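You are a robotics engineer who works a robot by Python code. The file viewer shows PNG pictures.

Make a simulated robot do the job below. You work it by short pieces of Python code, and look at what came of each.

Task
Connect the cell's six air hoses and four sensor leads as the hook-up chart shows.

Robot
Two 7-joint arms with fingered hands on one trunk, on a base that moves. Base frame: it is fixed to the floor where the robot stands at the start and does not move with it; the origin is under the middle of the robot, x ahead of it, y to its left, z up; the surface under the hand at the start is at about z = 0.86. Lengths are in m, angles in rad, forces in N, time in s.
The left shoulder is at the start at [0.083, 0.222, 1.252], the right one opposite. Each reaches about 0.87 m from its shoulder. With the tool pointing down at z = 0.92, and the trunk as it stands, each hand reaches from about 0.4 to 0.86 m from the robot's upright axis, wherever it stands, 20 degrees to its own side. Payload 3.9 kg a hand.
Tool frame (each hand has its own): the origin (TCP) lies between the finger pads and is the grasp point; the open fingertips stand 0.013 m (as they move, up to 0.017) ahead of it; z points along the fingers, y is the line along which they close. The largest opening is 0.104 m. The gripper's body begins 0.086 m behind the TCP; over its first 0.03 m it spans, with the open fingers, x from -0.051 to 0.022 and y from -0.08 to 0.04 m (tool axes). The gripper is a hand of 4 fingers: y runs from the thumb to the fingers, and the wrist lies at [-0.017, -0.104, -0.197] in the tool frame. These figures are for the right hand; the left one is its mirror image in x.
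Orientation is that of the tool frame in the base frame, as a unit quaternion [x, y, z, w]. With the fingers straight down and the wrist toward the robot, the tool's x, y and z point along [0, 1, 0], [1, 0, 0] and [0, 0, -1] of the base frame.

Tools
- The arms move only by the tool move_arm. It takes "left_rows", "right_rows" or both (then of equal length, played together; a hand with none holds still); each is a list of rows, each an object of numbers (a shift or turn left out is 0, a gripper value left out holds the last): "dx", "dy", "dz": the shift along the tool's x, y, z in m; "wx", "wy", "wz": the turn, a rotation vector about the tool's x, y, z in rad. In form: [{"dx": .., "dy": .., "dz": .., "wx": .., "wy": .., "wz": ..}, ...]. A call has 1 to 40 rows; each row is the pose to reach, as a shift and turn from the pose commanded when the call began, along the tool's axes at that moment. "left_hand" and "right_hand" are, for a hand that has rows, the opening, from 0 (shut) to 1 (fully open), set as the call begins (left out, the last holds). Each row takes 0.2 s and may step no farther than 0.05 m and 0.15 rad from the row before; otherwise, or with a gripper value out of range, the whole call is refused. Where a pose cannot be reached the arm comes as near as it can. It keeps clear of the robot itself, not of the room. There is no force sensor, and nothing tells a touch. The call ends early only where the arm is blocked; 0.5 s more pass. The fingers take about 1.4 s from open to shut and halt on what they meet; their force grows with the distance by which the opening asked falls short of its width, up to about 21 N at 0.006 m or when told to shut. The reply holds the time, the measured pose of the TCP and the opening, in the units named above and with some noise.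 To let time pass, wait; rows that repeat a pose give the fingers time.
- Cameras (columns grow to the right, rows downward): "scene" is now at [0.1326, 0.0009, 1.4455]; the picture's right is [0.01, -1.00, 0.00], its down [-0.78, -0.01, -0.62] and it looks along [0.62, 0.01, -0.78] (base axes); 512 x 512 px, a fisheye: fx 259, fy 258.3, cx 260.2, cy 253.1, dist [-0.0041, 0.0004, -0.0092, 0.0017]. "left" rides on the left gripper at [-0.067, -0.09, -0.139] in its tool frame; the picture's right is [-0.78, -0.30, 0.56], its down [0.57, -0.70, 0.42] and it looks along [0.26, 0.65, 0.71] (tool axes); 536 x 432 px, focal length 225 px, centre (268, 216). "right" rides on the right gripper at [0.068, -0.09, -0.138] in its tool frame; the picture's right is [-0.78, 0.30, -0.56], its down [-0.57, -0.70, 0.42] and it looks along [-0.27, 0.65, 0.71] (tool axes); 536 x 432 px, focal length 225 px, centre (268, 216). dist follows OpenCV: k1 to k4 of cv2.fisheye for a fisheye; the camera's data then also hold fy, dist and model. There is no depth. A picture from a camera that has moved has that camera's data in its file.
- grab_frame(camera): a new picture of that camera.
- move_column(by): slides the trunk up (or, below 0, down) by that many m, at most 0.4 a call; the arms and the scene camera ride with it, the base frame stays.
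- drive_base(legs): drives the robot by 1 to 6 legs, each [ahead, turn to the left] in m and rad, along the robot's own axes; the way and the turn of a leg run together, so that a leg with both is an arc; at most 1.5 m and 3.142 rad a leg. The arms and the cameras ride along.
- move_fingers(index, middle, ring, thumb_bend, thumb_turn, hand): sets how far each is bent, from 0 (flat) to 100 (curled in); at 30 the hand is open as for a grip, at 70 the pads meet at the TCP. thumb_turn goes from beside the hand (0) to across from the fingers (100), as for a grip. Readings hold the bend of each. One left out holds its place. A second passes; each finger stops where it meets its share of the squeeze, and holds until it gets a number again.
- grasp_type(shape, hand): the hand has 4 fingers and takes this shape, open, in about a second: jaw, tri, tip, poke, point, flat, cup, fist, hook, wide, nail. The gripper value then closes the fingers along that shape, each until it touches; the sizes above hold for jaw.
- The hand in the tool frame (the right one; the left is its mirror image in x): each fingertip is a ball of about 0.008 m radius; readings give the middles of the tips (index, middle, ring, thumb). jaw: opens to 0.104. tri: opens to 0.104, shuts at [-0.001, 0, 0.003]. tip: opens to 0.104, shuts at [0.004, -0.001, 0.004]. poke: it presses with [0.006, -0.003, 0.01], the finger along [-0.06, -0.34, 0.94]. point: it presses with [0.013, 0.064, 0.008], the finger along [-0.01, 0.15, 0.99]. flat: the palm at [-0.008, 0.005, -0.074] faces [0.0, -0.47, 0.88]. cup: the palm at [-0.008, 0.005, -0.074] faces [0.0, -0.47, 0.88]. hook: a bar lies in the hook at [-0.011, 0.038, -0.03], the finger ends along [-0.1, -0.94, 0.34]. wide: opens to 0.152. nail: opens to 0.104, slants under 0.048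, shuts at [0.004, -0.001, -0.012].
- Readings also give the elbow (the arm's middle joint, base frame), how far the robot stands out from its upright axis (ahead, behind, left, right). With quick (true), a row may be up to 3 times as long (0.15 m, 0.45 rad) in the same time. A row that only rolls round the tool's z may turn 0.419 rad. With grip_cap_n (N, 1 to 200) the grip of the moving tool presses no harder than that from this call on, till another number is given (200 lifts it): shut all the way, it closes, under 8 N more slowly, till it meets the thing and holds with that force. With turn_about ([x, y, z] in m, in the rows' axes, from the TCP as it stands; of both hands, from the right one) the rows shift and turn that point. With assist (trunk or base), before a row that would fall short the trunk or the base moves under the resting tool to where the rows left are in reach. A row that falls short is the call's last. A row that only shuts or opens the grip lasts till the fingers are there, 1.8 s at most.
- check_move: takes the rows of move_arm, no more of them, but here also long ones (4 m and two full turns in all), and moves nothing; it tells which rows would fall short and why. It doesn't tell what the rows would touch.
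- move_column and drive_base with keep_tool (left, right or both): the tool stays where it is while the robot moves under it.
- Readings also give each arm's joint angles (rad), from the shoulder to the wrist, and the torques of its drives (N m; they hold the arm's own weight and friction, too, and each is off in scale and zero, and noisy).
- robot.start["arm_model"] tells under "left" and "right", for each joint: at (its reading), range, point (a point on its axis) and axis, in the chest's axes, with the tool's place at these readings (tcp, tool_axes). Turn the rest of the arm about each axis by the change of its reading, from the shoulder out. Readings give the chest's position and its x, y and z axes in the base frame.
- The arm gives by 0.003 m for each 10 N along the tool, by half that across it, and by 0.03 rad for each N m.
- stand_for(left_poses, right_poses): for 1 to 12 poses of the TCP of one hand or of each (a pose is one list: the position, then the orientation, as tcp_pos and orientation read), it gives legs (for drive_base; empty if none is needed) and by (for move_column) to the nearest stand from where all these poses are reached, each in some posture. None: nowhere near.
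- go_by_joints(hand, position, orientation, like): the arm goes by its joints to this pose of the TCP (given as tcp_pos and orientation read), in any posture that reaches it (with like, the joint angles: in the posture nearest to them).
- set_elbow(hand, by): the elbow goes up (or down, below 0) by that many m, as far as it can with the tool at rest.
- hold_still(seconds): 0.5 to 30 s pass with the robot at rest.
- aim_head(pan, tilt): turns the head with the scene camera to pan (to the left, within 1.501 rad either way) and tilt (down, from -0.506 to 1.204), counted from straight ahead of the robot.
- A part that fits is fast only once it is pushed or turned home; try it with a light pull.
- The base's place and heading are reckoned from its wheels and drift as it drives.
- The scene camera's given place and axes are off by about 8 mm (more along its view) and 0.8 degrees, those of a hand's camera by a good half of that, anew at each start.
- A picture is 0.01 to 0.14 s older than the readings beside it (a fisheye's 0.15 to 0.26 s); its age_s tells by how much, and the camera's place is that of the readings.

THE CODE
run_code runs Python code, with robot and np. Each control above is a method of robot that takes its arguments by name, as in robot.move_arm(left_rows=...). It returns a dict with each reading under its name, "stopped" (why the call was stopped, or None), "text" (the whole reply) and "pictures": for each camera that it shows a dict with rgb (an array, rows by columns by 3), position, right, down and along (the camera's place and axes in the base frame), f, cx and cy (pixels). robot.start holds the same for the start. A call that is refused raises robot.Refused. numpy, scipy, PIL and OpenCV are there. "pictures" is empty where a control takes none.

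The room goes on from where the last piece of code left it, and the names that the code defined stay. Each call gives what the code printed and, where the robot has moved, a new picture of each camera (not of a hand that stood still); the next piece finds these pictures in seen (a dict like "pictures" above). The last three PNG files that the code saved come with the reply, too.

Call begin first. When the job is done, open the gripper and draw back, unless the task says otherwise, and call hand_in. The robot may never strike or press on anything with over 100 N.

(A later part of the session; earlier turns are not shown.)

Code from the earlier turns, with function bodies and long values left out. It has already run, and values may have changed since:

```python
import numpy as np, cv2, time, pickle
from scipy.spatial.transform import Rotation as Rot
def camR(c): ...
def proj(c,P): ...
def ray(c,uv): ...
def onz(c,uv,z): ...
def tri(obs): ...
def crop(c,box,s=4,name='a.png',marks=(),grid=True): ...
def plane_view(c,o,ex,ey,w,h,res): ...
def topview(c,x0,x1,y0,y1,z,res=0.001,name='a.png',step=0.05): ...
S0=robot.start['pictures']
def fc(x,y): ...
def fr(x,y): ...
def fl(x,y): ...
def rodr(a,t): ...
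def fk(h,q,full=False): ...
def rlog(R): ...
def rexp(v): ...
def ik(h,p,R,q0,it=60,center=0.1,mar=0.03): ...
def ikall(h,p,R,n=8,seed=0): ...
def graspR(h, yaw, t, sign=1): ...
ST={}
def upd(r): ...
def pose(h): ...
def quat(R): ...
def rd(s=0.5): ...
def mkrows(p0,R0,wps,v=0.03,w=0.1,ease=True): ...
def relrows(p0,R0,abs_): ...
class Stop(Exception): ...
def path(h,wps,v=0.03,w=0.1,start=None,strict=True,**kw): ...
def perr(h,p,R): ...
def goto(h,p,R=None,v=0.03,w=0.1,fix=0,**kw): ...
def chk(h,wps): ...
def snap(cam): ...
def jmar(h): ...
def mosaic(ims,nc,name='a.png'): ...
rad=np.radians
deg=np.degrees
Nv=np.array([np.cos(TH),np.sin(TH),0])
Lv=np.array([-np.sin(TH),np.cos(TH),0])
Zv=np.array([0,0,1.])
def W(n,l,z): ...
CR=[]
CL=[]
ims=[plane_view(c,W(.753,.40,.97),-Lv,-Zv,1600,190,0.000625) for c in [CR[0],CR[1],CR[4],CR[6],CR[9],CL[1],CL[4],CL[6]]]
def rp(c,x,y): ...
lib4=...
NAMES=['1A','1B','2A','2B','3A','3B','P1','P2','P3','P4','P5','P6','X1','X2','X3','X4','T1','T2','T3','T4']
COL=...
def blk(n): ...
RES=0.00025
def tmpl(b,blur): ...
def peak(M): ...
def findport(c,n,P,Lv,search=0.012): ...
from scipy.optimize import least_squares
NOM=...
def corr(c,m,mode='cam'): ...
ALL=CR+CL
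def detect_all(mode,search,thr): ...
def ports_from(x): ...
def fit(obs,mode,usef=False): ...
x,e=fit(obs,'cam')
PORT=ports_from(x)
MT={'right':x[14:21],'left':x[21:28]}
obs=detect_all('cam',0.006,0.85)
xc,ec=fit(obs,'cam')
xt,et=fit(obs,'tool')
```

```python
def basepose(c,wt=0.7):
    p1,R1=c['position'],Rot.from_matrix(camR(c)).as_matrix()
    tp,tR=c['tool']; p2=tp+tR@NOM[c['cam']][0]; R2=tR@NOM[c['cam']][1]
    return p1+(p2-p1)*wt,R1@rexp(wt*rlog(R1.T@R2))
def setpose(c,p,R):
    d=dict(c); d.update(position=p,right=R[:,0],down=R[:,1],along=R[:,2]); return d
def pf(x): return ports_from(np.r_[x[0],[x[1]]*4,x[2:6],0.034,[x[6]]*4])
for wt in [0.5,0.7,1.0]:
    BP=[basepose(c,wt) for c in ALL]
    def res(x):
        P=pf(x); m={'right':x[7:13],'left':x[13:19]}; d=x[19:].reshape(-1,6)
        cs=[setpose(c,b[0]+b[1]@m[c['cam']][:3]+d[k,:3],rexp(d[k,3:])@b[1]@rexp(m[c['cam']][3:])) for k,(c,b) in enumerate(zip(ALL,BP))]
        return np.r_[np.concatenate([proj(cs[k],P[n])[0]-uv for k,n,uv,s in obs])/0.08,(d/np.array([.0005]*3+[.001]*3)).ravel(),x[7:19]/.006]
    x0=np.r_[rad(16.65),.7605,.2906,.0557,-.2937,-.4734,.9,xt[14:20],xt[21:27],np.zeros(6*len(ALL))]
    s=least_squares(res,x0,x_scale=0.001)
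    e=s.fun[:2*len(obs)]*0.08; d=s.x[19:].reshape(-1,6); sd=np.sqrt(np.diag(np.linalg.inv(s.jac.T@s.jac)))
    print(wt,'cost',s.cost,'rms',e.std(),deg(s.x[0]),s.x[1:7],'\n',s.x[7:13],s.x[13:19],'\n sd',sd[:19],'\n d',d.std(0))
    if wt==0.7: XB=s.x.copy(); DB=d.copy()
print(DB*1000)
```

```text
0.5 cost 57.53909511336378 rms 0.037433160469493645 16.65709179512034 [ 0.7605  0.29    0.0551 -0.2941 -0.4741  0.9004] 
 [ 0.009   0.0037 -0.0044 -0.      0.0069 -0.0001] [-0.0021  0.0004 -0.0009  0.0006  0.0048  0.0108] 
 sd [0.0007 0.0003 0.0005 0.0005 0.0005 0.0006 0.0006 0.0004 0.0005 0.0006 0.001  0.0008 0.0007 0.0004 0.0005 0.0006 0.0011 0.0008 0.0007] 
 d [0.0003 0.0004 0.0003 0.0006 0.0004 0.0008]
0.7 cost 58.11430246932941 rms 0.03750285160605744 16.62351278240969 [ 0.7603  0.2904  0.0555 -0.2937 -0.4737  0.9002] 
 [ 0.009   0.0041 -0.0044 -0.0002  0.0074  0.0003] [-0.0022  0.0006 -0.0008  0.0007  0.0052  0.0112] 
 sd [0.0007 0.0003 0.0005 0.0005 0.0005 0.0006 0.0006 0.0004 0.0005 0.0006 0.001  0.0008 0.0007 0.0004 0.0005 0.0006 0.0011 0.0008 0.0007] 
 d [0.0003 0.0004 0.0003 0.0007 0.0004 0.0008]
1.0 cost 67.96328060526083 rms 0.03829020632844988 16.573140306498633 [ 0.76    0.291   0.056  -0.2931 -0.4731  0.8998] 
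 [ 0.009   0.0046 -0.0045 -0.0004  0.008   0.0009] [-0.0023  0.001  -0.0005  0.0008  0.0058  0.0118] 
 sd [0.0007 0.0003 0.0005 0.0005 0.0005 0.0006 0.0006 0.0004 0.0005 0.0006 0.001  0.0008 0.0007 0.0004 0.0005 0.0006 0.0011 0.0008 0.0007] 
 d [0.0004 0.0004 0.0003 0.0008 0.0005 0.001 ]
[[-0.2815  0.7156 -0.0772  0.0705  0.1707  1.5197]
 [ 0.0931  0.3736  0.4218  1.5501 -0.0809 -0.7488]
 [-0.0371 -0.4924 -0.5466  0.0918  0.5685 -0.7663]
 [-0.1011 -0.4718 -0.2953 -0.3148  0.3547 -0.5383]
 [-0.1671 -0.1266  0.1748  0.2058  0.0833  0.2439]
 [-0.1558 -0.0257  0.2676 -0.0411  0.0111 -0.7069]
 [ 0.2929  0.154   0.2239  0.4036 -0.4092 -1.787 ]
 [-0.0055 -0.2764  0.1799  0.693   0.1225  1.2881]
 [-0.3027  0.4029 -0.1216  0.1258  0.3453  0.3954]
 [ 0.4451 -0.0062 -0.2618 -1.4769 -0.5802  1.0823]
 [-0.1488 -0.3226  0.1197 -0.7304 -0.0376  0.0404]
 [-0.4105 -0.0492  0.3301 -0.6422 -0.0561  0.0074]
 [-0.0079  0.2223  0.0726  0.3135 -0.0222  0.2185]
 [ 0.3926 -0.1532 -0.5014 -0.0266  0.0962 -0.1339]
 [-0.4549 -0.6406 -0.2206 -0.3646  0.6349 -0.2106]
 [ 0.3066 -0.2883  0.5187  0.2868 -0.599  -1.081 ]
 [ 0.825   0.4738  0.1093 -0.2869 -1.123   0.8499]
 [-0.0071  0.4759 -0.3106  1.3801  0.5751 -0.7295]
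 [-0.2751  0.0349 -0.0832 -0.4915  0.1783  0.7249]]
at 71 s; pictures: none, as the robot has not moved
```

```python
MOUNT={'right':XB[7:13].copy(),'left':XB[13:19].copy()}
TF={'R':rexp([0,0,XB[0]]),'t':np.array([np.cos(XB[0]),np.sin(XB[0]),0])*XB[1]}  # odom = R@table+t
PORT={}
for i,n in enumerate(NAMES):
    b='VPXT'.index(blk(n)); PORT[n]=np.array([0,XB[2+b]-0.034*(i-[0,6,12,16][b]),XB[6]])
lib5='''
EX,EY,EZ=np.eye(3)
def o2t(p,R=None):
    q=TF['R'].T@(np.array(p,float)-TF['t'])
    return q if R is None else (q,TF['R'].T@R)
def t2o(p,R=None):
    q=TF['R']@np.array(p,float)+TF['t']
    return q if R is None else (q,TF['R']@R)
def opose(h): return np.array(ST[h+'_tcp_pos'],float),Rot.from_quat(ST[h+'_orientation']).as_matrix()
def pose(h): return o2t(*opose(h))
def calib(c):
    if c['cam']=='scene':
        p,R=c['position'],Rot.from_matrix(camR(c)).as_matrix(); m=MOUNT.get('scene',np.zeros(6))
    else:
        p,R=basepose(c,0.6); m=MOUNT[c['cam']]
    d=setpose(c,*o2t(p+R@m[:3],R@rexp(m[3:]))); d['raw']={k:v for k,v in c.items() if k!='rgb'}
    if c['cam']!='scene': d['tool']=o2t(*c['tool'])
    return d
def snap(cam):
    c=dict(robot.grab_frame(camera=cam)['pictures'][cam]); c['cam']=cam
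    if cam!='scene': c['tool']=opose(cam)
    c['base']=ST['robot x, y, heading']; c['clock']=ST['clock']
    return calib(c)
FILLED=set()
def seeports(c,search=0.005,thr=0.88):
    o=[]
    for n in NAMES:
        if n in FILLED: continue
        r=findport(c,n,PORT[n],EY,search)
        if r and r[1]>thr: o.append((n,r[0],r[1],r[2]-PORT[n]))
    return o
def refine(c,search=0.005,sp=0.0005,sr=0.001,verbose=False):
    o=seeports(c,search)
    if not o:
        if verbose: print('no ports')
        return c
    p,R=c['position'],camR(c)
    def res(x):
        d=setpose(c,p+x[:3],rexp(x[3:])@R)
        return np.r_[np.concatenate([proj(d,PORT[n])[0]-uv for n,uv,_,_ in o])/0.1,x[:3]/sp,x[3:]/sr]
    s=least_squares(res,np.zeros(6),x_scale=0.001,loss='soft_l1',f_scale=3)
    if verbose: print('refine',c['cam'],[a[0] for a in o],(s.x*1000).round(1),'res %.2f'%(np.abs(s.fun[:-6]).max()*0.1))
    d=setpose(c,p+s.x[:3],rexp(s.x[3:])@R); d['corr']=s.x
    return d
def basepos():
    x,y,t=ST['robot x, y, heading']; p,R=o2t([x,y,0],rexp([0,0,t])); return p[0],p[1],np.arctan2(R[1,0],R[0,0])
'''
open('lib5.py','w').write(lib5); exec(lib5)
TR=[refine(calib(c)) for c in CR]; TL=[refine(calib(c)) for c in CL]
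print(basepos(),PORT)
ims=[topview(TR[2],-.11,-.01,-.50,-.40,.867,.0002,None,.01),topview(TR[5],-.17,-.07,-.33,-.23,.867,.0002,None,.01),topview(TR[5],-.11,-.01,-.26,-.16,.867,.0002,None,.01),
 topview(TL[1],-.15,-.05,.17,.27,.867,.0002,None,.01),topview(TR[3],-.17,-.07,-.33,-.23,.867,.0002,None,.01),topview(TR[9],-.11,-.01,-.50,-.40,.867,.0002,None,.01)]
mosaic(ims,3)
```

```text
(np.float64(-0.7634914103224955), np.float64(0.0015762088065149526), np.float64(-0.2891350313004128)) {'1A': array([0.    , 0.2904, 0.9002]), '1B': array([0.    , 0.2564, 0.9002]), '2A': array([0.    , 0.2224, 0.9002]), '2B': array([0.    , 0.1884, 0.9002]), '3A': array([0.    , 0.1544, 0.9002]), '3B': array([0.    , 0.1204, 0.9002]), 'P1': array([0.    , 0.0555, 0.9002]), 'P2': array([0.    , 0.0215, 0.9002]), 'P3': array([ 0.    , -0.0125,  0.9002]), 'P4': array([ 0.    , -0.0465,  0.9002]), 'P5': array([ 0.    , -0.0805,  0.9002]), 'P6': array([ 0.    , -0.1145,  0.9002]), 'X1': array([ 0.    , -0.2937,  0.9002]), 'X2': array([ 0.    , -0.3277,  0.9002]), 'X3': array([ 0.    , -0.3617,  0.9002]), 'X4': array([ 0.    , -0.3957,  0.9002]), 'T1': array([ 0.    , -0.4737,  0.9002]), 'T2': array([ 0.    , -0.5077,  0.9002]), 'T3': array([ 0.    , -0.5417,  0.9002]), 'T4': array([ 0.    , -0.5757,  0.9002])}
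at 71 s; pictures: a.png
```

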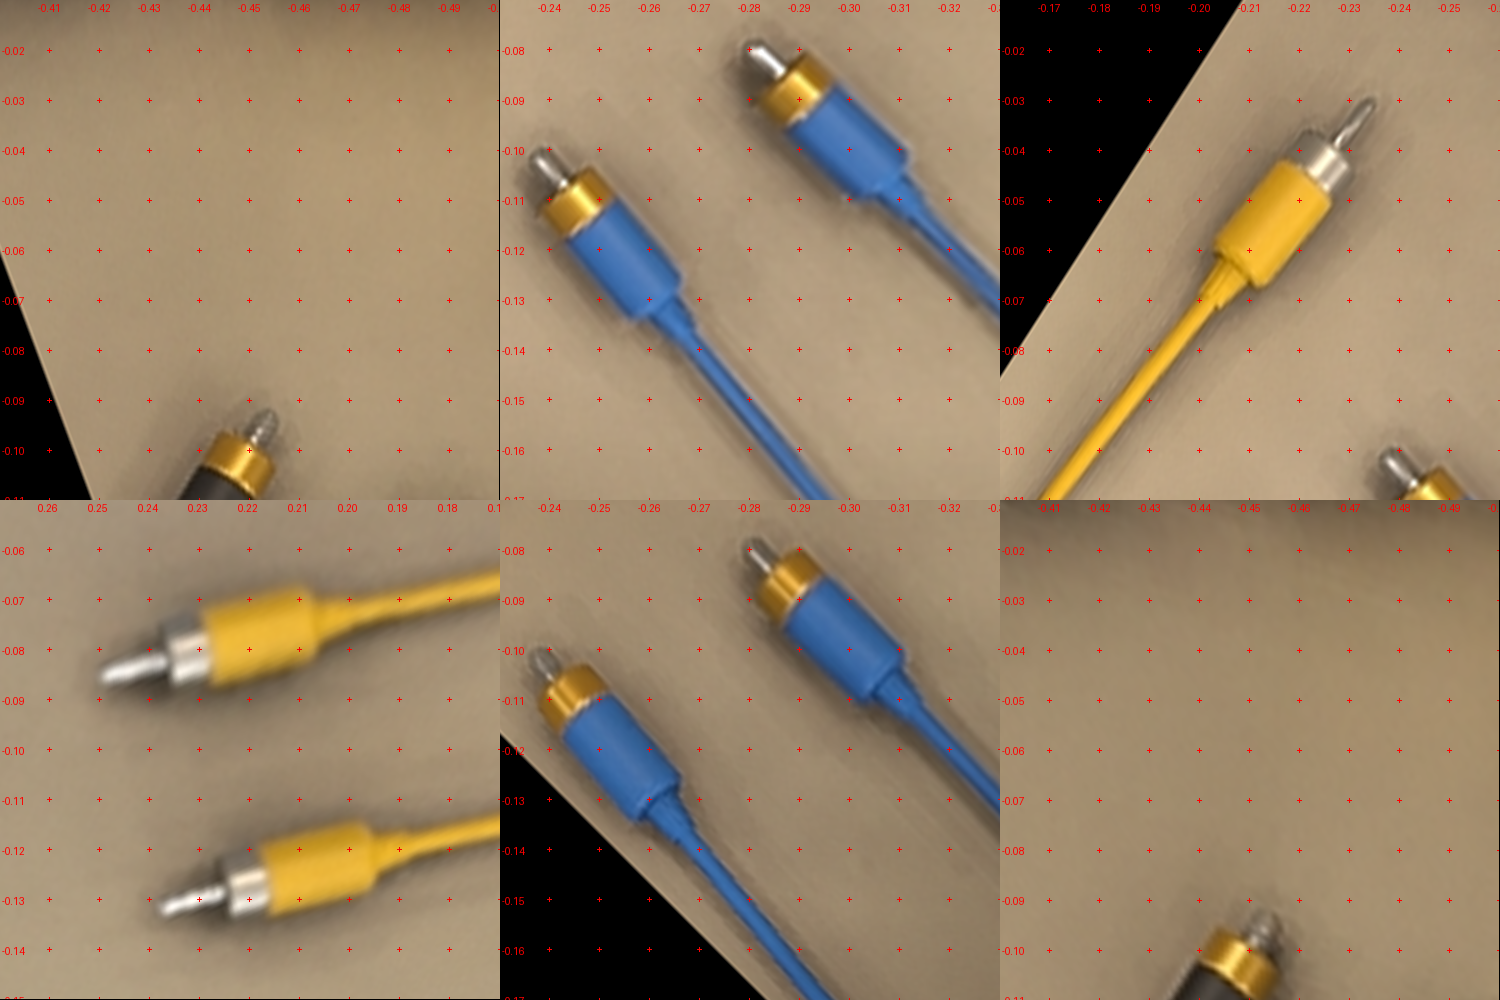

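```python
R0c=dict(S0['right']); R0c.update(cam='right',tool=(np.array(robot.start['right_tcp_pos']),Rot.from_quat(robot.start['right_orientation']).as_matrix())); R0c=calib(R0c)
a=topview(TR[10],-.40,0.0,-.75,-.30,.864,.0005,None)
b=topview(TR[8],-.40,0.0,-.65,-.30,.864,.0005,None)
mosaic([a,b],2,'a.png')
a=topview(TR[0],-.32,-.1,-.62,-.30,.864,.0004,None)
b=topview(TR[9],-.32,-.1,-.72,-.40,.864,.0004,None)
c=topview(TR[1],-.32,-.1,-.62,-.30,.864,.0004,None)
d=topview(R0c,-.32,-.1,-.62,-.30,.864,.0004,None)
mosaic([a,b,c,d],2,'b.png')
# scene camera calibration
cs=snap('scene')
o=[(n,findport(cs,n,PORT[n],EY,0.016)) for n in NAMES]; print([(n,r and round(float(r[1]),2)) for n,r in o])
topview(cs,-.5,0.1,-.8,.45,.864,.0008,'c.png')
```

```text
[('1A', None), ('1B', None), ('2A', None), ('2B', None), ('3A', None), ('3B', None), ('P1', None), ('P2', None), ('P3', None), ('P4', None), ('P5', None), ('P6', None), ('X1', None), ('X2', None), ('X3', None), ('X4', None), ('T1', None), ('T2', None), ('T3', None), ('T4', None)]
at 71 s; pictures: a.png, b.png, c.png
```

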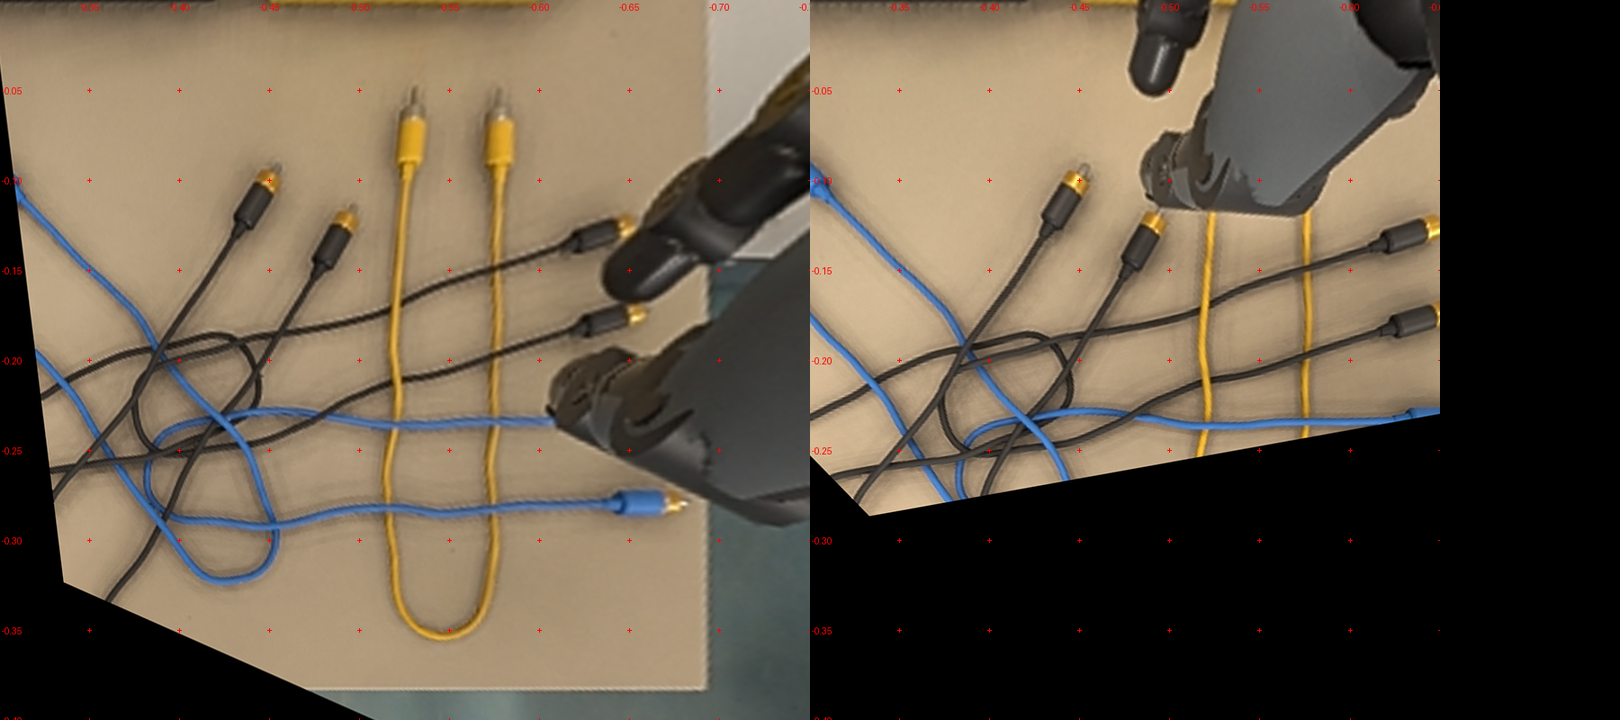

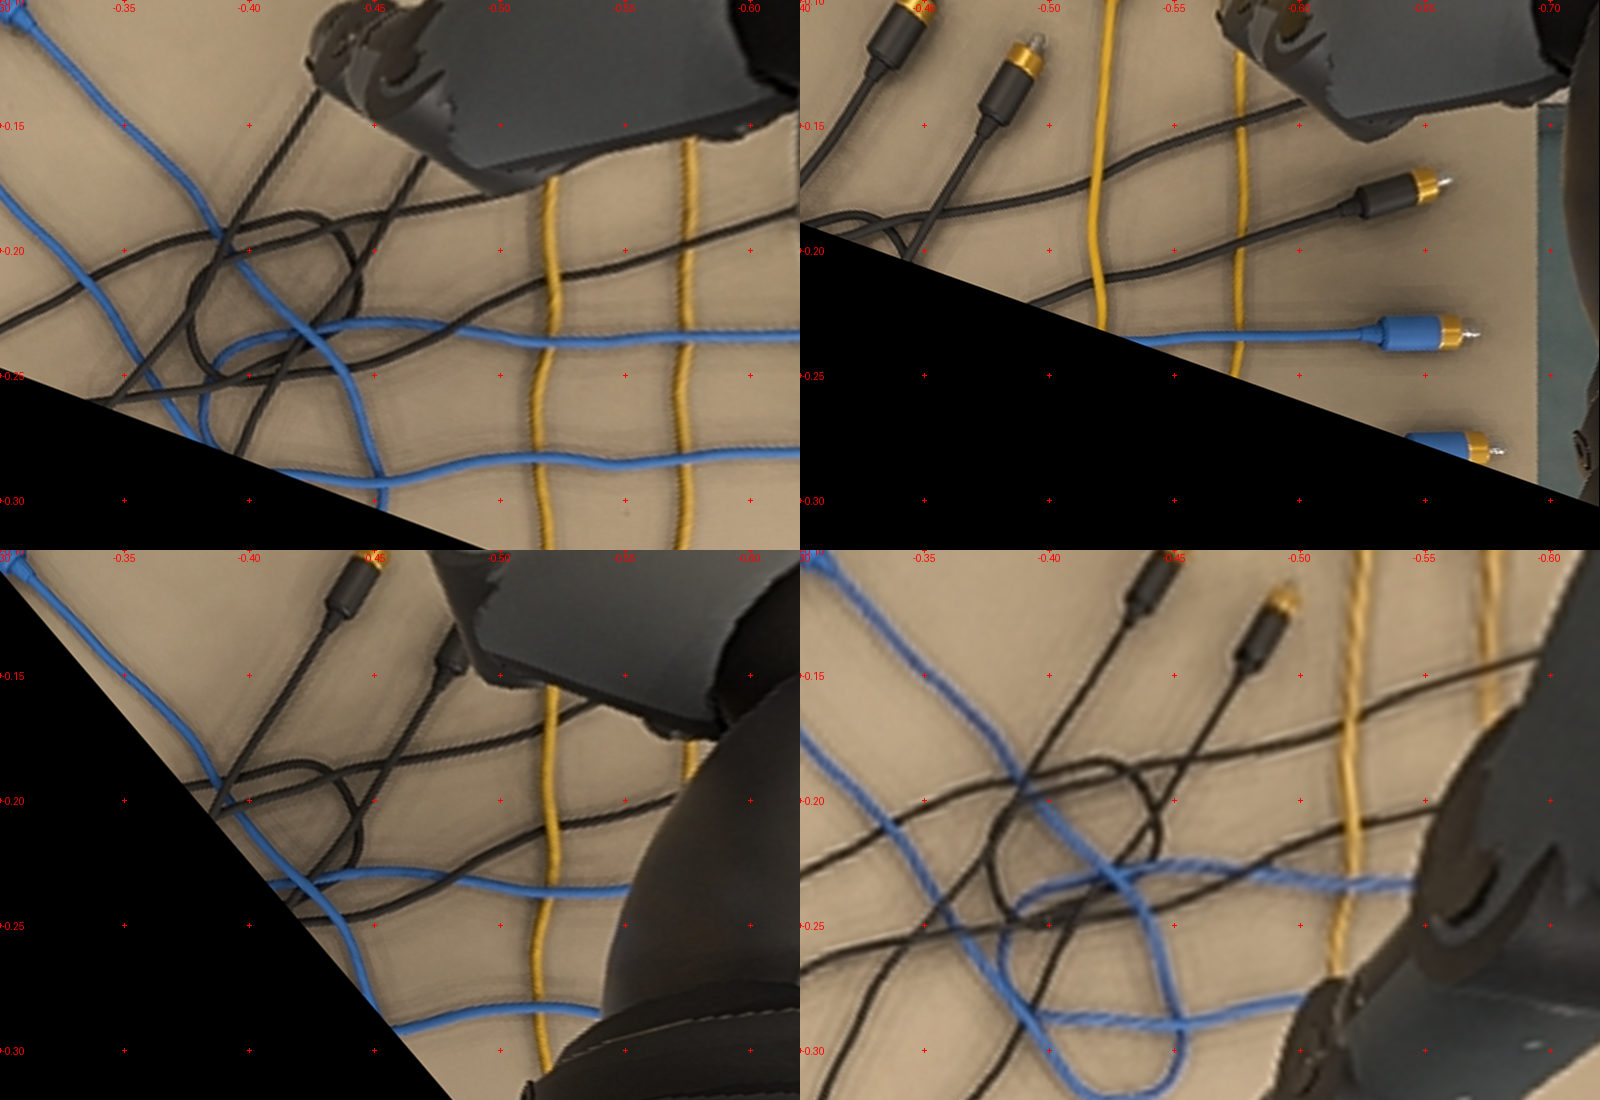

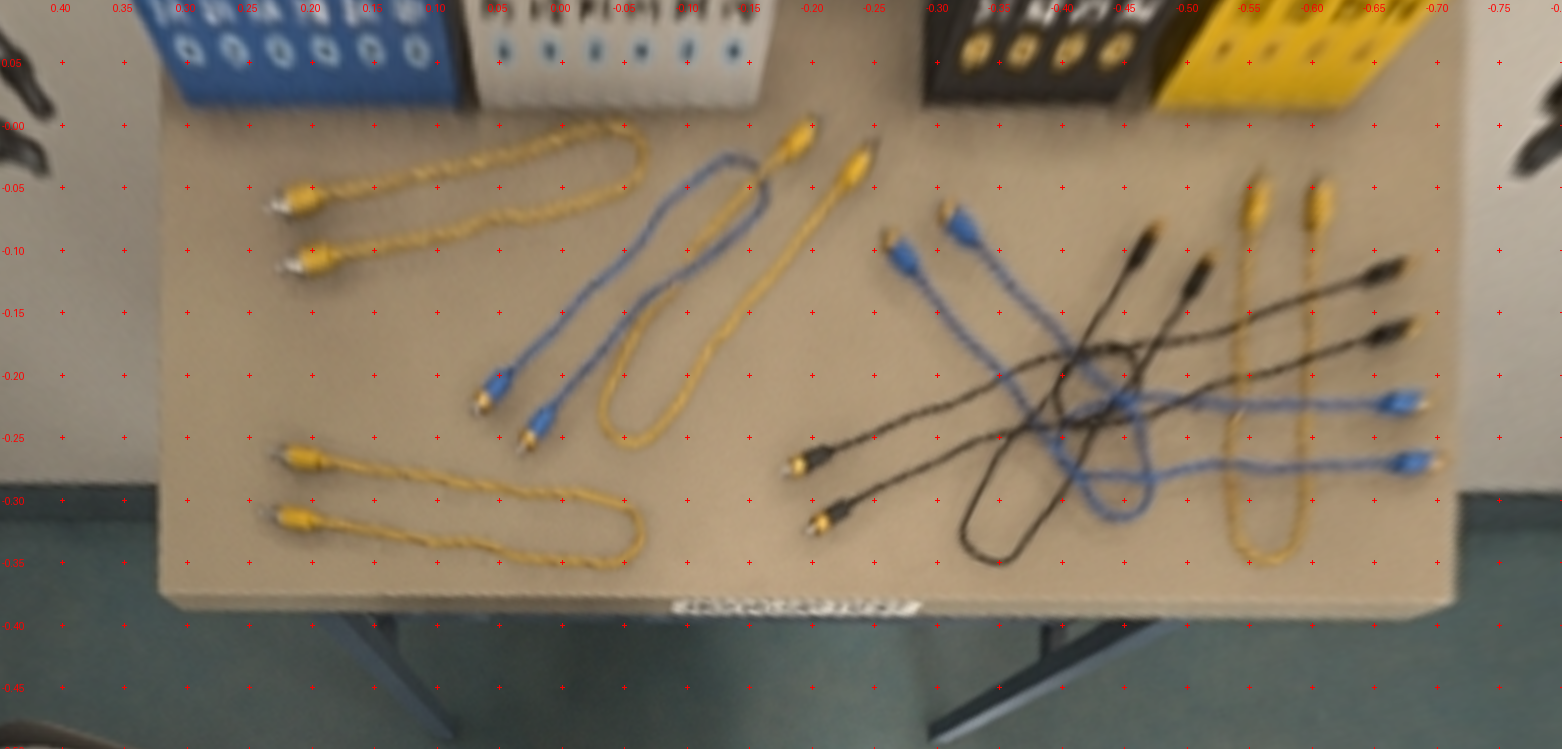

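```python
def tvp(x,y): return proj(cs,[0.1-y*.0008,0.45-x*.0008,.864])[0]
pts=[(PORT['1A'],tvp(189,51)),(PORT['3B'],tvp(416,51)),(PORT['P1'],tvp(504,51)),(PORT['P6'],tvp(734,51)),(PORT['X1'],tvp(976,51)),(PORT['X4'],tvp(1116,50)),(PORT['T1'],tvp(1225,49)),
 ([-.383,-.693,.86],tvp(1455,598)),([-.353,-.547,.862],tvp(1270,562)),([-.279,-.657,.866],tvp(1415,462)),([-.122,-.255,.866],tvp(900,257)),([-.123,.206,.866],tvp(315,260))]
def res(m):
    R=camR(cs); d=setpose(cs,cs['position']+R@m[:3],R@rexp(m[3:]))
    return np.r_[np.concatenate([proj(d,P)[0]-uv for P,uv in pts]),m[:3]/.03]
s=least_squares(res,np.zeros(6),x_scale=.01); print(s.x,s.fun.round(1)); MOUNT['scene']=s.x
lib6='''
from scipy.optimize import least_squares
from scipy import ndimage as ndi
# plug model: s along the axis, 0 = front of the collar; segments (s0,s1,radius,class)
SEG={'air':[(0,.0095,.0024,'pin'),(-.007,0,.006,'collar'),(-.028,-.007,.006,'body'),(-.036,-.028,.003,'body')],
     'sen':[(0,.0135,.0017,'pin'),(-.007,0,.005,'collar'),(-.028,-.007,.006,'body'),(-.036,-.028,.003,'body')]}
def kind(col): return 'sen' if col=='y' else 'air'
def dirv(yaw,pit): return np.array([np.cos(yaw)*np.cos(pit),np.sin(yaw)*np.cos(pit),np.sin(pit)])
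def angs(a): return np.arctan2(a[1],a[0]),np.arcsin(a[2]/np.linalg.norm(a))
def outline(c,P,a,seg):
    u=np.cross(a,[0.01,0.02,1]);u/=np.linalg.norm(u);v=np.cross(a,u); t=np.linspace(0,2*np.pi,28,endpoint=False)
    ring=np.cos(t)[:,None]*u+np.sin(t)[:,None]*v
    uv=proj(c,np.vstack([P+a*seg[0]+ring*seg[2],P+a*seg[1]+ring*seg[2]]))
    return cv2.convexHull(uv.astype(np.float32))[:,0]
def showplug(c,P,a,col,half=None,size=520,marks=(),draw=True,ctr=None,gam=1.0):
    C=P-a*.01 if ctr is None else np.array(ctr); uv=proj(c,C)[0]
    if half is None: half=0.04
    hp=half*c['f']/max(.03,(C-c['position'])@c['along']); s=size/(2*hp)
    M=np.array([[s,0,size/2-s*uv[0]],[0,s,size/2-s*uv[1]]])
    im=cv2.warpAffine(c['rgb'],M,(size,size),flags=cv2.INTER_CUBIC)
    if gam!=1: im=(255*(im/255.)**gam).astype(np.uint8)
    if draw:
        for sg in SEG[kind(col)]:
            o=outline(c,P,a,sg)*s+M[:,2]
            cv2.polylines(im,[np.round(o*8).astype(np.int32)],True,(255,0,255),1,cv2.LINE_AA,3)
    for m in marks:
        q=proj(c,m)[0]*s+M[:,2]; cv2.drawMarker(im,(int(round(q[0])),int(round(q[1]))),(0,255,0),cv2.MARKER_CROSS,9,1)
    return im
def bodyprob(rgb,col):
    f=rgb.astype(np.float32); r,g,b=f[...,0],f[...,1],f[...,2]
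    if col=='b': return np.clip(((b-r)+20)/70,0,1)
    if col=='y': return np.clip(((r+g)/2-b-50)/55,0,1)
    return np.clip((125-f.mean(-1))/50,0,1)
def raymask(c,P,a,segs,uv,soft=0.7):
    # soft visible coverage of each segment at the pixels uv
    out=[]; cp=c['position']; order=np.argsort([np.linalg.norm(P+a*(s[0]+s[1])/2+a*0-cp) if False else -np.sign((cp-P)@a+.01)*(s[0]+s[1]) for s in segs])
    rest=np.ones(len(uv)); res=[None]*len(segs)
    for i in order:
        o=outline(c,P,a,segs[i]).astype(float); e=np.roll(o,-1,0)-o; n=np.c_[e[:,1],-e[:,0]]; n/=np.linalg.norm(n,axis=1)[:,None]+1e-12
        if ((o.mean(0)-o)*n).sum()>0: n=-n
        d=(uv@n.T-(o*n).sum(1)).max(1)
        m=1/(1+np.exp(np.clip(d/soft*1.7,-30,30))); res[i]=m*rest; rest=rest*(1-m)
    return res
'''
open('lib6.py','w').write(lib6); exec(lib6)
cs=snap('scene'); topview(cs,-.5,0.1,-.8,.45,.864,.0008,'c.png')
P=np.array([-.0575,-.5295,.866]);a=dirv(rad(-4),0)
mosaic([showplug(c,P,a,'y') for c in [TR[2],TR[9],TR[10]]]+[showplug(c,np.array([-.1065,-.2435,.866]),dirv(rad(39),0),'b') for c in [TR[3],TR[5],TR[0]]],3)
```

```text
[ 0.0023  0.0044  0.0007 -0.0101 -0.0158 -0.0039] [-0.2  0.1 -0.2  0.1 -0.3  0.1 -0.4  0.  -0.  -0.1  0.   0.  -0.2  0.1  0.   0.5 -0.6 -0.5  0.5 -0.1  0.8  0.1  0.6 -0.4  0.1  0.1  0. ]
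at 71 s; pictures: c.png, a.png
```

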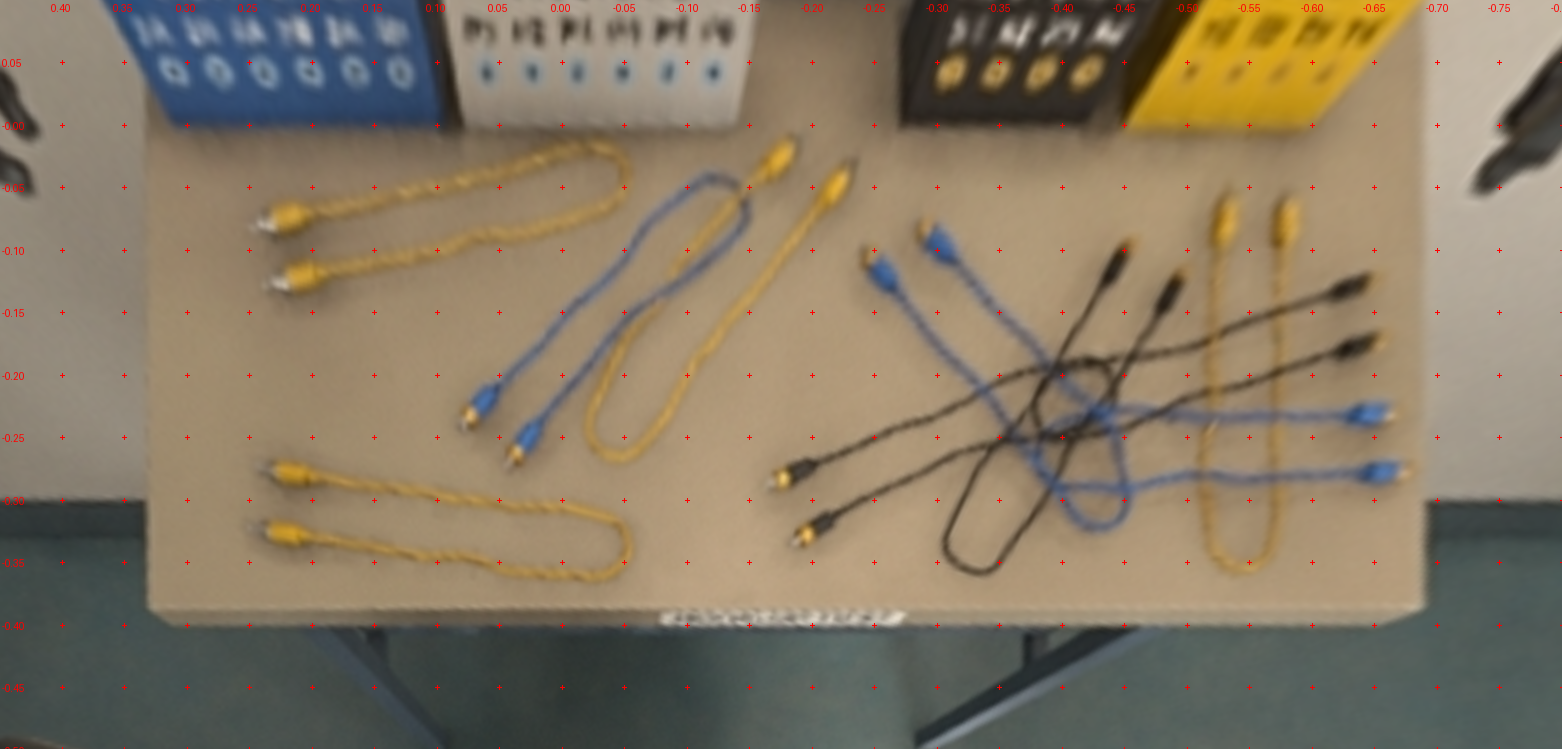

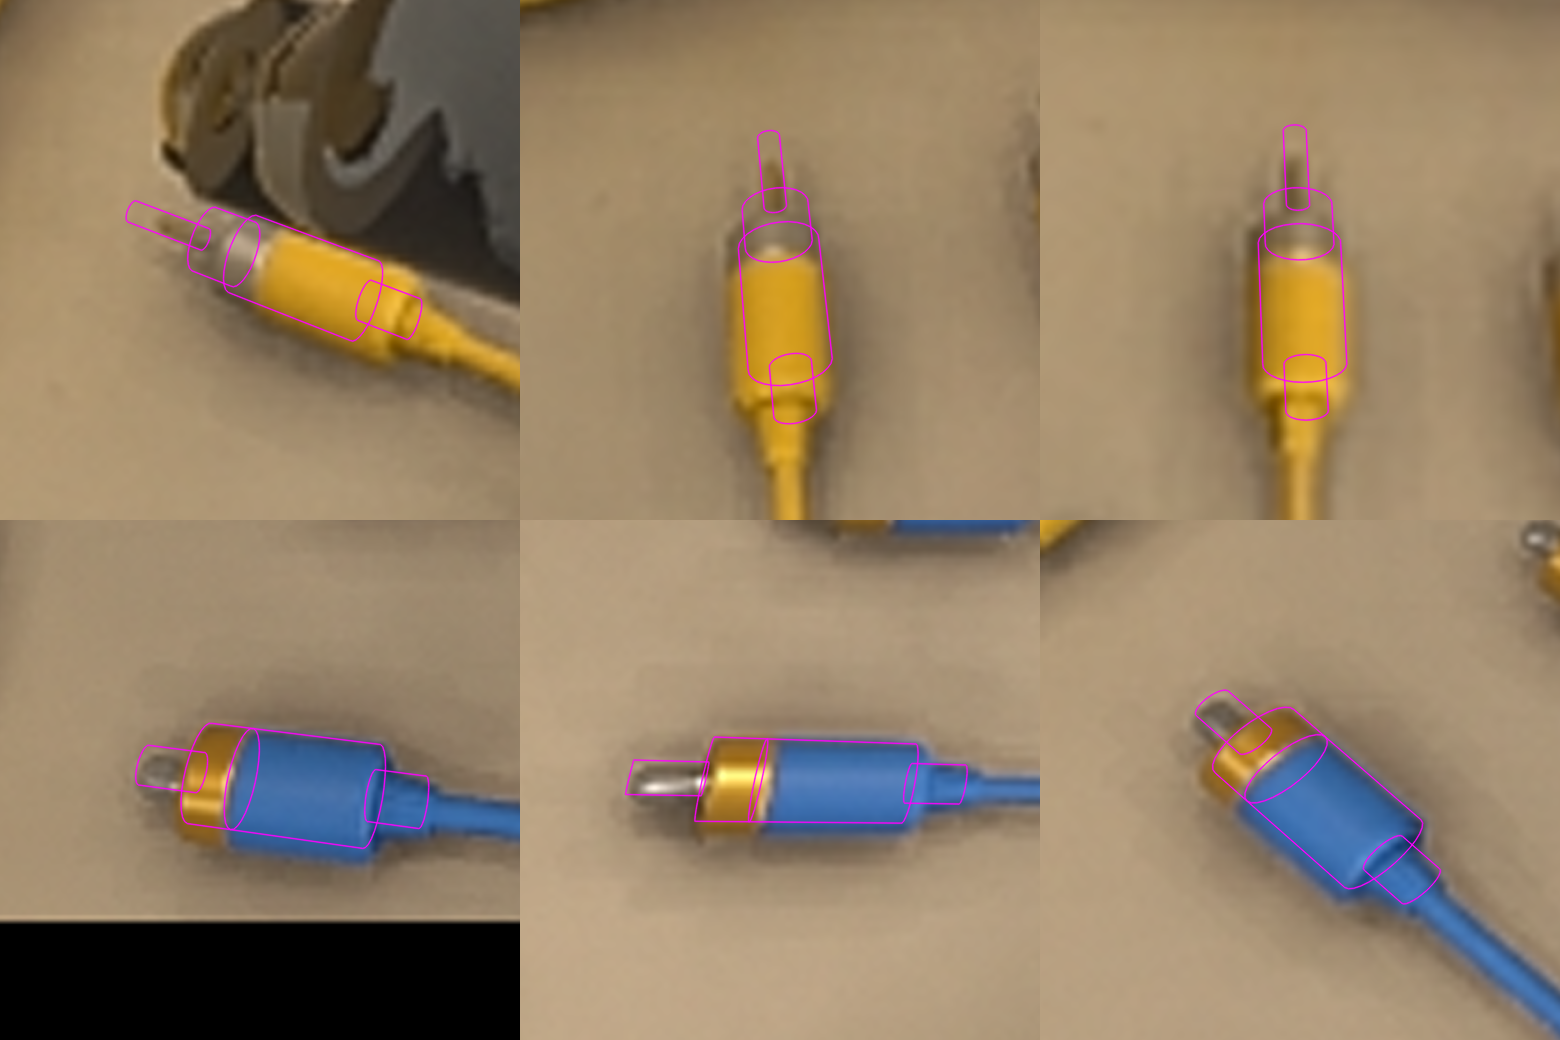

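```python
lib7='''
def feats(rgb,col):
    f=rgb.astype(np.float32); r,g,b=f[...,0],f[...,1],f[...,2]; s=r+g+b+30
    yel=np.clip((((r+g)/2-b)/s-0.10)/0.20,0,1)
    if col=='b': return np.clip(((b-r)/s+0.09)/0.36,0,1),np.clip((((r+g)/2-b)/s-0.10)/0.15,0,1)
    if col=='y': return yel,None
    return np.clip((140-f.mean(-1))/75,0,1)*np.clip((0.15-((r+g)/2-b)/s)/0.06,0,1),np.clip((((r+g)/2-b)/s-0.10)/0.15,0,1)
def plugres(c,P,a,col,uv,F,segs):
    segs=list(segs)+[(-.044,segs[3][0],.002,'body')]
    m=raymask(c,P,a,segs,uv,0.55 if c['cam']=='right' else 0.7)
    r=[m[2]+m[3]+m[4]-F[0]]
    if F[1] is not None: r.append(0.7*(m[1]-F[1]))
    return np.concatenate(r)
def window(c,P,a,col,pad,s0=-.040,mask=None):
    o=outline(c,P,a,(s0,.006,.006+pad)); M=np.zeros(c['rgb'].shape[:2],np.uint8)
    cv2.fillConvexPoly(M,np.round(o).astype(np.int32),1)
    if mask is not None: M[mask]=0
    y,x=np.nonzero(M); F=feats(c['rgb'][y,x],col)
    return np.c_[x,y].astype(float),F
def handmask(c,col):
    f=c['rgb'].astype(np.float32); r,g,b=f[...,0],f[...,1],f[...,2]; s=r+g+b+30
    if col=='k': return c.get('hmask')
    m=(f.max(-1)<95)&(np.abs(r-b)<32)
    m=ndi.binary_dilation(ndi.binary_opening(m,iterations=1),iterations=1)
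    if c.get('hmask') is not None: m=m|c['hmask']
    return m
def fitplug(cams,P,a,col,prior=None,flat=False,pads=(.006,.004,.003),s0=-.040,usemask=True):
    P=np.array(P,float); x=np.r_[P,angs(a)]; segs=SEG[kind(col)]
    MK=[handmask(c,col) if usemask else None for c in cams]
    for pad in pads:
        Ws=[window(c,x[:3],dirv(*x[3:]),col,pad,s0,m) for c,m in zip(cams,MK)]
        def res(y):
            Pp,aa=y[:3],dirv(*y[3:])
            r=[plugres(c,Pp,aa,col,w[0],w[1],segs) for c,w in zip(cams,Ws) if len(w[0])]
            if flat: r.append(np.array([(y[2]-ZP)/.0001,y[4]/.01]))
            if prior: r.append(prior(Pp,aa))
            return np.concatenate(r)
        s=least_squares(res,x,x_scale=[.001]*3+[.03]*2,diff_step=None,jac=lambda y:numjac(res,y,[1e-4]*3+[3e-3]*2),loss='soft_l1',f_scale=0.5,max_nfev=25)
        x=s.x
    return x[:3],dirv(*x[3:]),float(np.sqrt((s.fun**2).mean()))
def numjac(f,y,h):
    return np.array([(f(y+np.eye(len(y))[i]*h[i])-f(y-np.eye(len(y))[i]*h[i]))/(2*h[i]) for i in range(len(y))]).T
ZP=0.8662
'''
open('lib7.py','w').write(lib7); exec(lib7)
ims=[]
for col,cams,P,yaw in [('y',[TR[2],TR[9],TR[10]],[-.063,-.5295,.866],-4),('b',[TR[3],TR[5],TR[0]],[-.1065,-.2435,.866],39),('k',[TR[2],TR[9],TR[8]],[-.098,-.449,.866],-30)]:
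    t0=time.time(); P,a,e=fitplug(cams,P,dirv(rad(yaw),0),col); print(col,P,deg(angs(a)),e,time.time()-t0)
    Ws=[window(c,P,a,col,.003,-.04,handmask(c,col)) for c in cams]
    def res(y):
        sg=[SEG[kind(col)][0],(-y[5],0,y[6],'c'),(-y[7],-y[5],y[8],'b'),(-y[9],-y[7],y[10],'b')]
        return np.concatenate([plugres(c,y[:3],dirv(*y[3:5]),col,w[0],w[1],sg) for c,w in zip(cams,Ws)]+[(y[5:]-y0[5:])/.003])
    y0=np.r_[P,angs(a),.007,SEG[kind(col)][1][2],.028,.006,.036,.003]
    s=least_squares(res,y0,jac=lambda y:numjac(res,y,[1e-4]*3+[3e-3]*2+[1e-4]*6),x_scale=[.001]*3+[.03]*2+[.001]*6,max_nfev=20); print('   ',s.x)
    ims+=[showplug(c,P,a,col) for c in cams]
mosaic(ims,3)
```

```text
y [-0.0645 -0.5278  0.8683] [-4.9259  4.0199] 0.177090992152734 1.2616908550262451
    [-0.0646 -0.5284  0.8671 -0.1009  0.03    0.0069  0.005   0.0275  0.0071  0.0359  0.0039]
b [-0.1085 -0.2432  0.869 ] [39.9113  2.509 ] 0.1194078992172714 1.0980432033538818
    [-0.1075 -0.2427  0.8666  0.6888 -0.0137  0.0081  0.0066  0.029   0.0068  0.037   0.0035]
k [-0.1024 -0.4488  0.8677] [-31.307    0.1648] 0.26394680702643813 1.7028429508209229
    [-0.1    -0.4497  0.8656 -0.5223  0.0102  0.0096  0.0067  0.0307  0.0084  0.0399  0.0052]
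at 71 s; pictures: a.png
```

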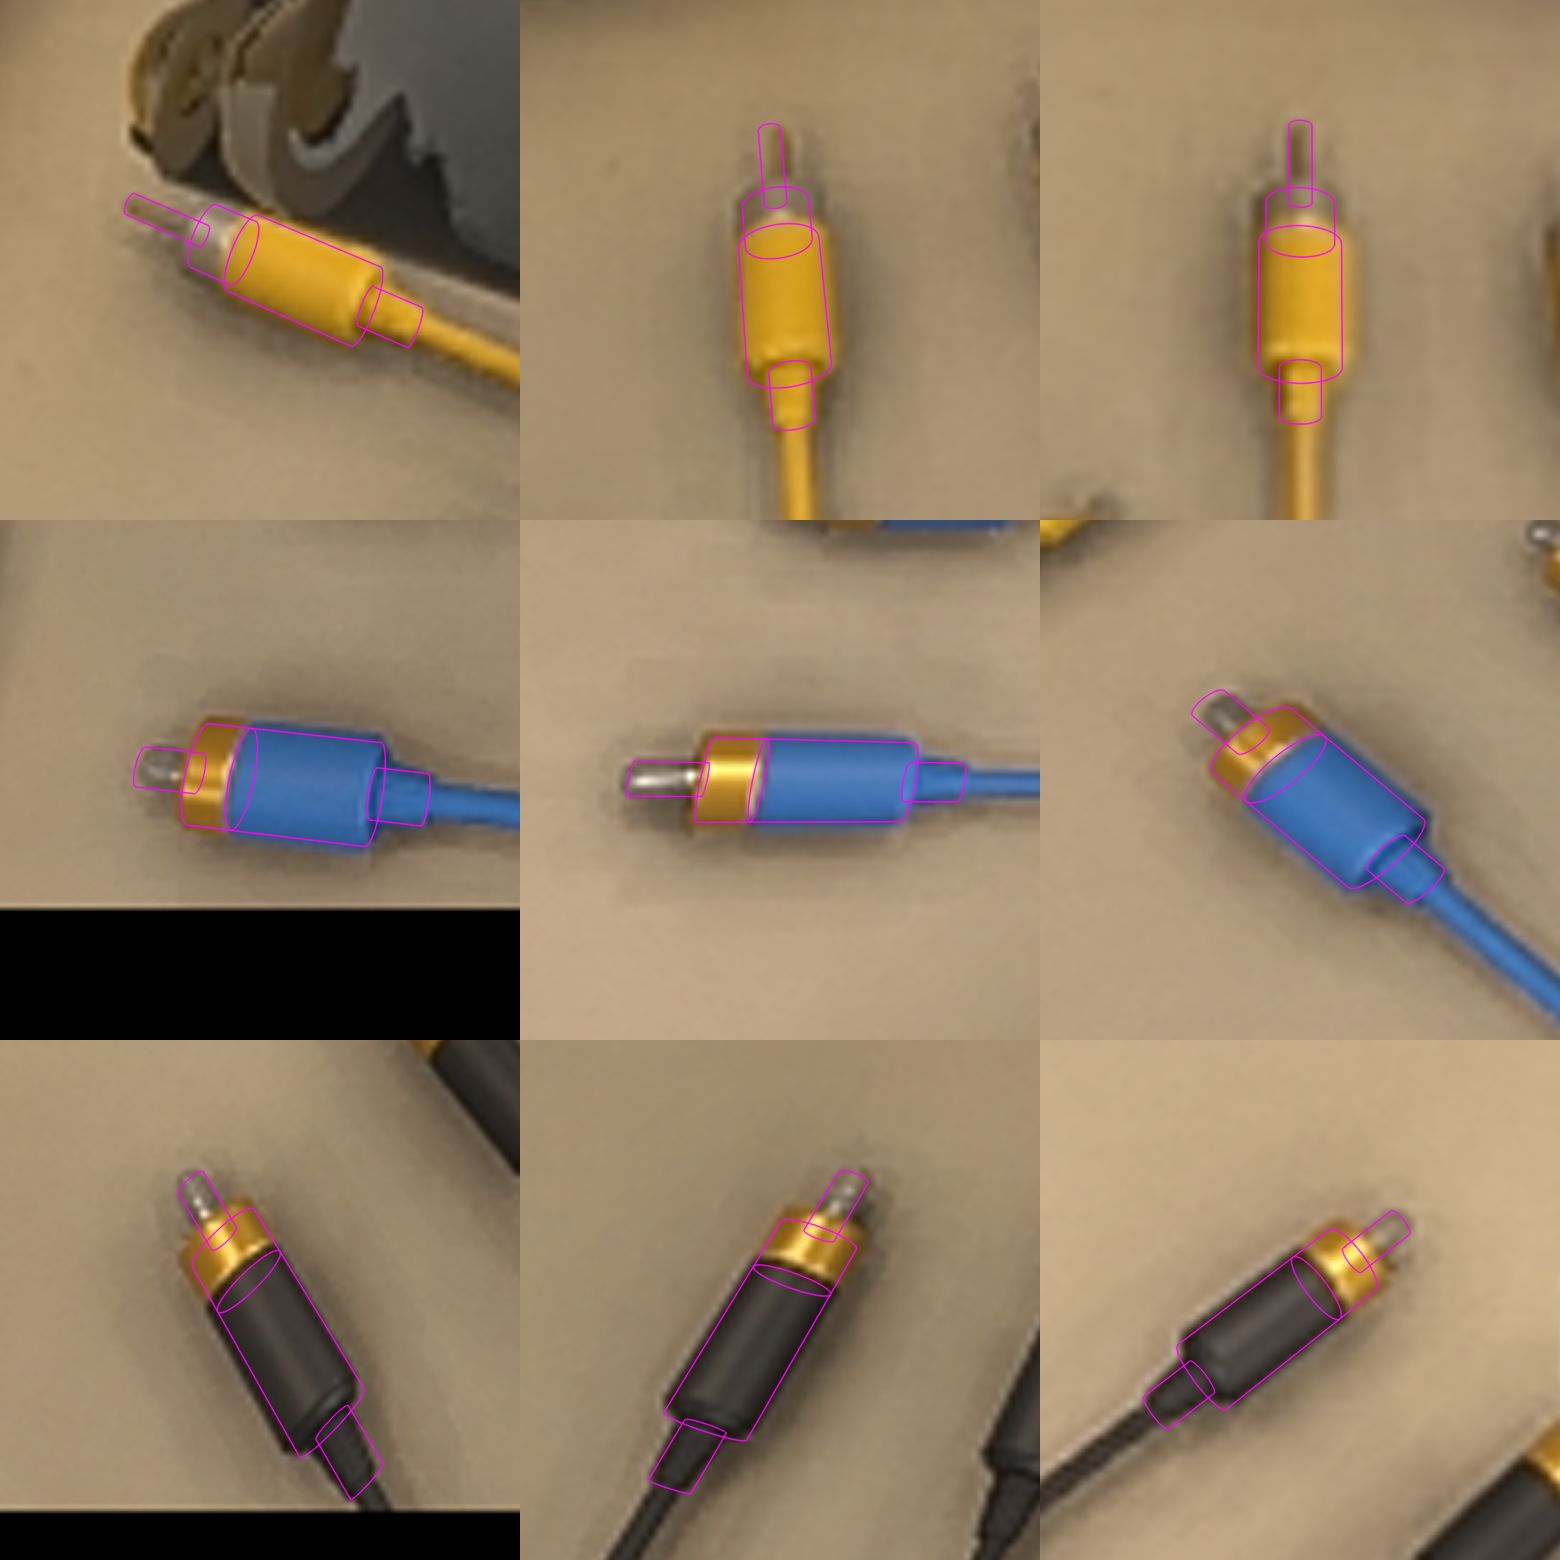

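```python
SEG={'air':[(0,.009,.0024,'pin'),(-.008,0,.0066,'collar'),(-.029,-.008,.0067,'body'),(-.037,-.029,.0035,'body')],
     'sen':[(0,.0135,.0017,'pin'),(-.007,0,.0055,'collar'),(-.028,-.007,.0069,'body'),(-.036,-.028,.0037,'body')]}
ZP=0.8667
for tt in [100,92,84]:
    for b in [50,58,66,74]:
        r=upd(robot.move_fingers(index=b,thumb_bend=b,thumb_turn=tt,hand='right'))
        print(tt,b,r['right_bend'],r['right_fingertips'][0],r['right_fingertips'][3],r['right_gripper_width'])
upd(robot.grasp_type(shape='tip',hand='right'))
for g in [.4,.3,.25,.2,.13,.05,0]:
    r=upd(robot.move_arm(right_rows=[{}],right_hand=g)); print(g,r['right_bend'],r['right_fingertips'][0],r['right_fingertips'][3],r['right_gripper_width'])
r=upd(robot.move_arm(right_rows=[{}],right_hand=.3))
```

```text
100 50 [51.0, 93.0, 95.0, 51.0, 100.0] [0.0104, 0.0328, 0.0039] [0.0004, -0.035, 0.0024] 0.0531
100 58 [56.0, 93.0, 95.0, 56.0, 100.0] [0.0084, 0.0243, 0.0049] [0.0014, -0.0259, 0.0033] 0.0366
100 66 [66.0, 93.0, 95.0, 66.0, 100.0] [0.0076, 0.0129, 0.0036] [-0.0003, -0.0143, 0.0028] 0.0131
100 74 [72.0, 93.0, 95.0, 72.0, 100.0] [0.007, 0.0052, 0.0016] [-0.0005, -0.006, 0.0022] 0.0001
92 50 [52.0, 93.0, 95.0, 51.0, 92.0] [0.0106, 0.0325, 0.0034] [0.0109, -0.0356, 0.003] 0.0531
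92 58 [57.0, 93.0, 95.0, 58.0, 93.0] [0.0094, 0.0253, 0.0034] [0.011, -0.0268, 0.0038] 0.0374
92 66 [65.0, 93.0, 95.0, 66.0, 94.0] [0.0081, 0.0136, 0.0041] [0.0096, -0.0153, 0.0046] 0.0142
92 74 [72.0, 93.0, 95.0, 72.0, 94.0] [0.0071, 0.0041, 0.001] [0.0106, -0.0066, 0.0026] 0.0002
84 50 [51.0, 93.0, 95.0, 52.0, 84.0] [0.0098, 0.0319, 0.0042] [0.0218, -0.0357, 0.0025] 0.0544
84 58 [57.0, 93.0, 95.0, 57.0, 85.0] [0.0089, 0.0246, 0.0041] [0.0223, -0.0281, 0.0025] 0.0386
84 66 [66.0, 93.0, 95.0, 66.0, 86.0] [0.0079, 0.0131, 0.0038] [0.0211, -0.0161, 0.0032] 0.0167
84 74 [74.0, 93.0, 95.0, 73.0, 86.0] [0.0072, 0.0005, -0.0012] [0.0214, -0.0039, 0.0008] 0.0
0.4 [55.0, 93.0, 95.0, 54.0, 100.0] [0.0089, 0.0266, 0.0046] [-0.0002, -0.0302, 0.0028] 0.0412
0.3 [62.0, 93.0, 95.0, 58.0, 100.0] [0.008, 0.0188, 0.0039] [0.0007, -0.0219, 0.0013] 0.0283
0.25 [61.0, 93.0, 95.0, 60.0, 100.0] [0.0082, 0.0204, 0.0041] [0.0002, -0.0216, 0.0028] 0.0264
0.2 [64.0, 93.0, 95.0, 64.0, 100.0] [0.0078, 0.0169, 0.004] [0.0002, -0.0176, 0.003] 0.0193
0.13 [69.0, 93.0, 95.0, 65.0, 100.0] [0.008, 0.0117, 0.0025] [-0.0003, -0.0121, 0.0023] 0.013
0.05 [70.0, 93.0, 95.0, 68.0, 100.0] [0.0067, 0.0081, 0.0031] [-0.0001, -0.0094, 0.0017] 0.0059
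0 [72.0, 95.0, 97.0, 70.0, 100.0] [0.0066, 0.0017, 0.0022] [-0.0042, -0.0019, 0.0007] 0.0
at 92 s; pictures: scene, right
```

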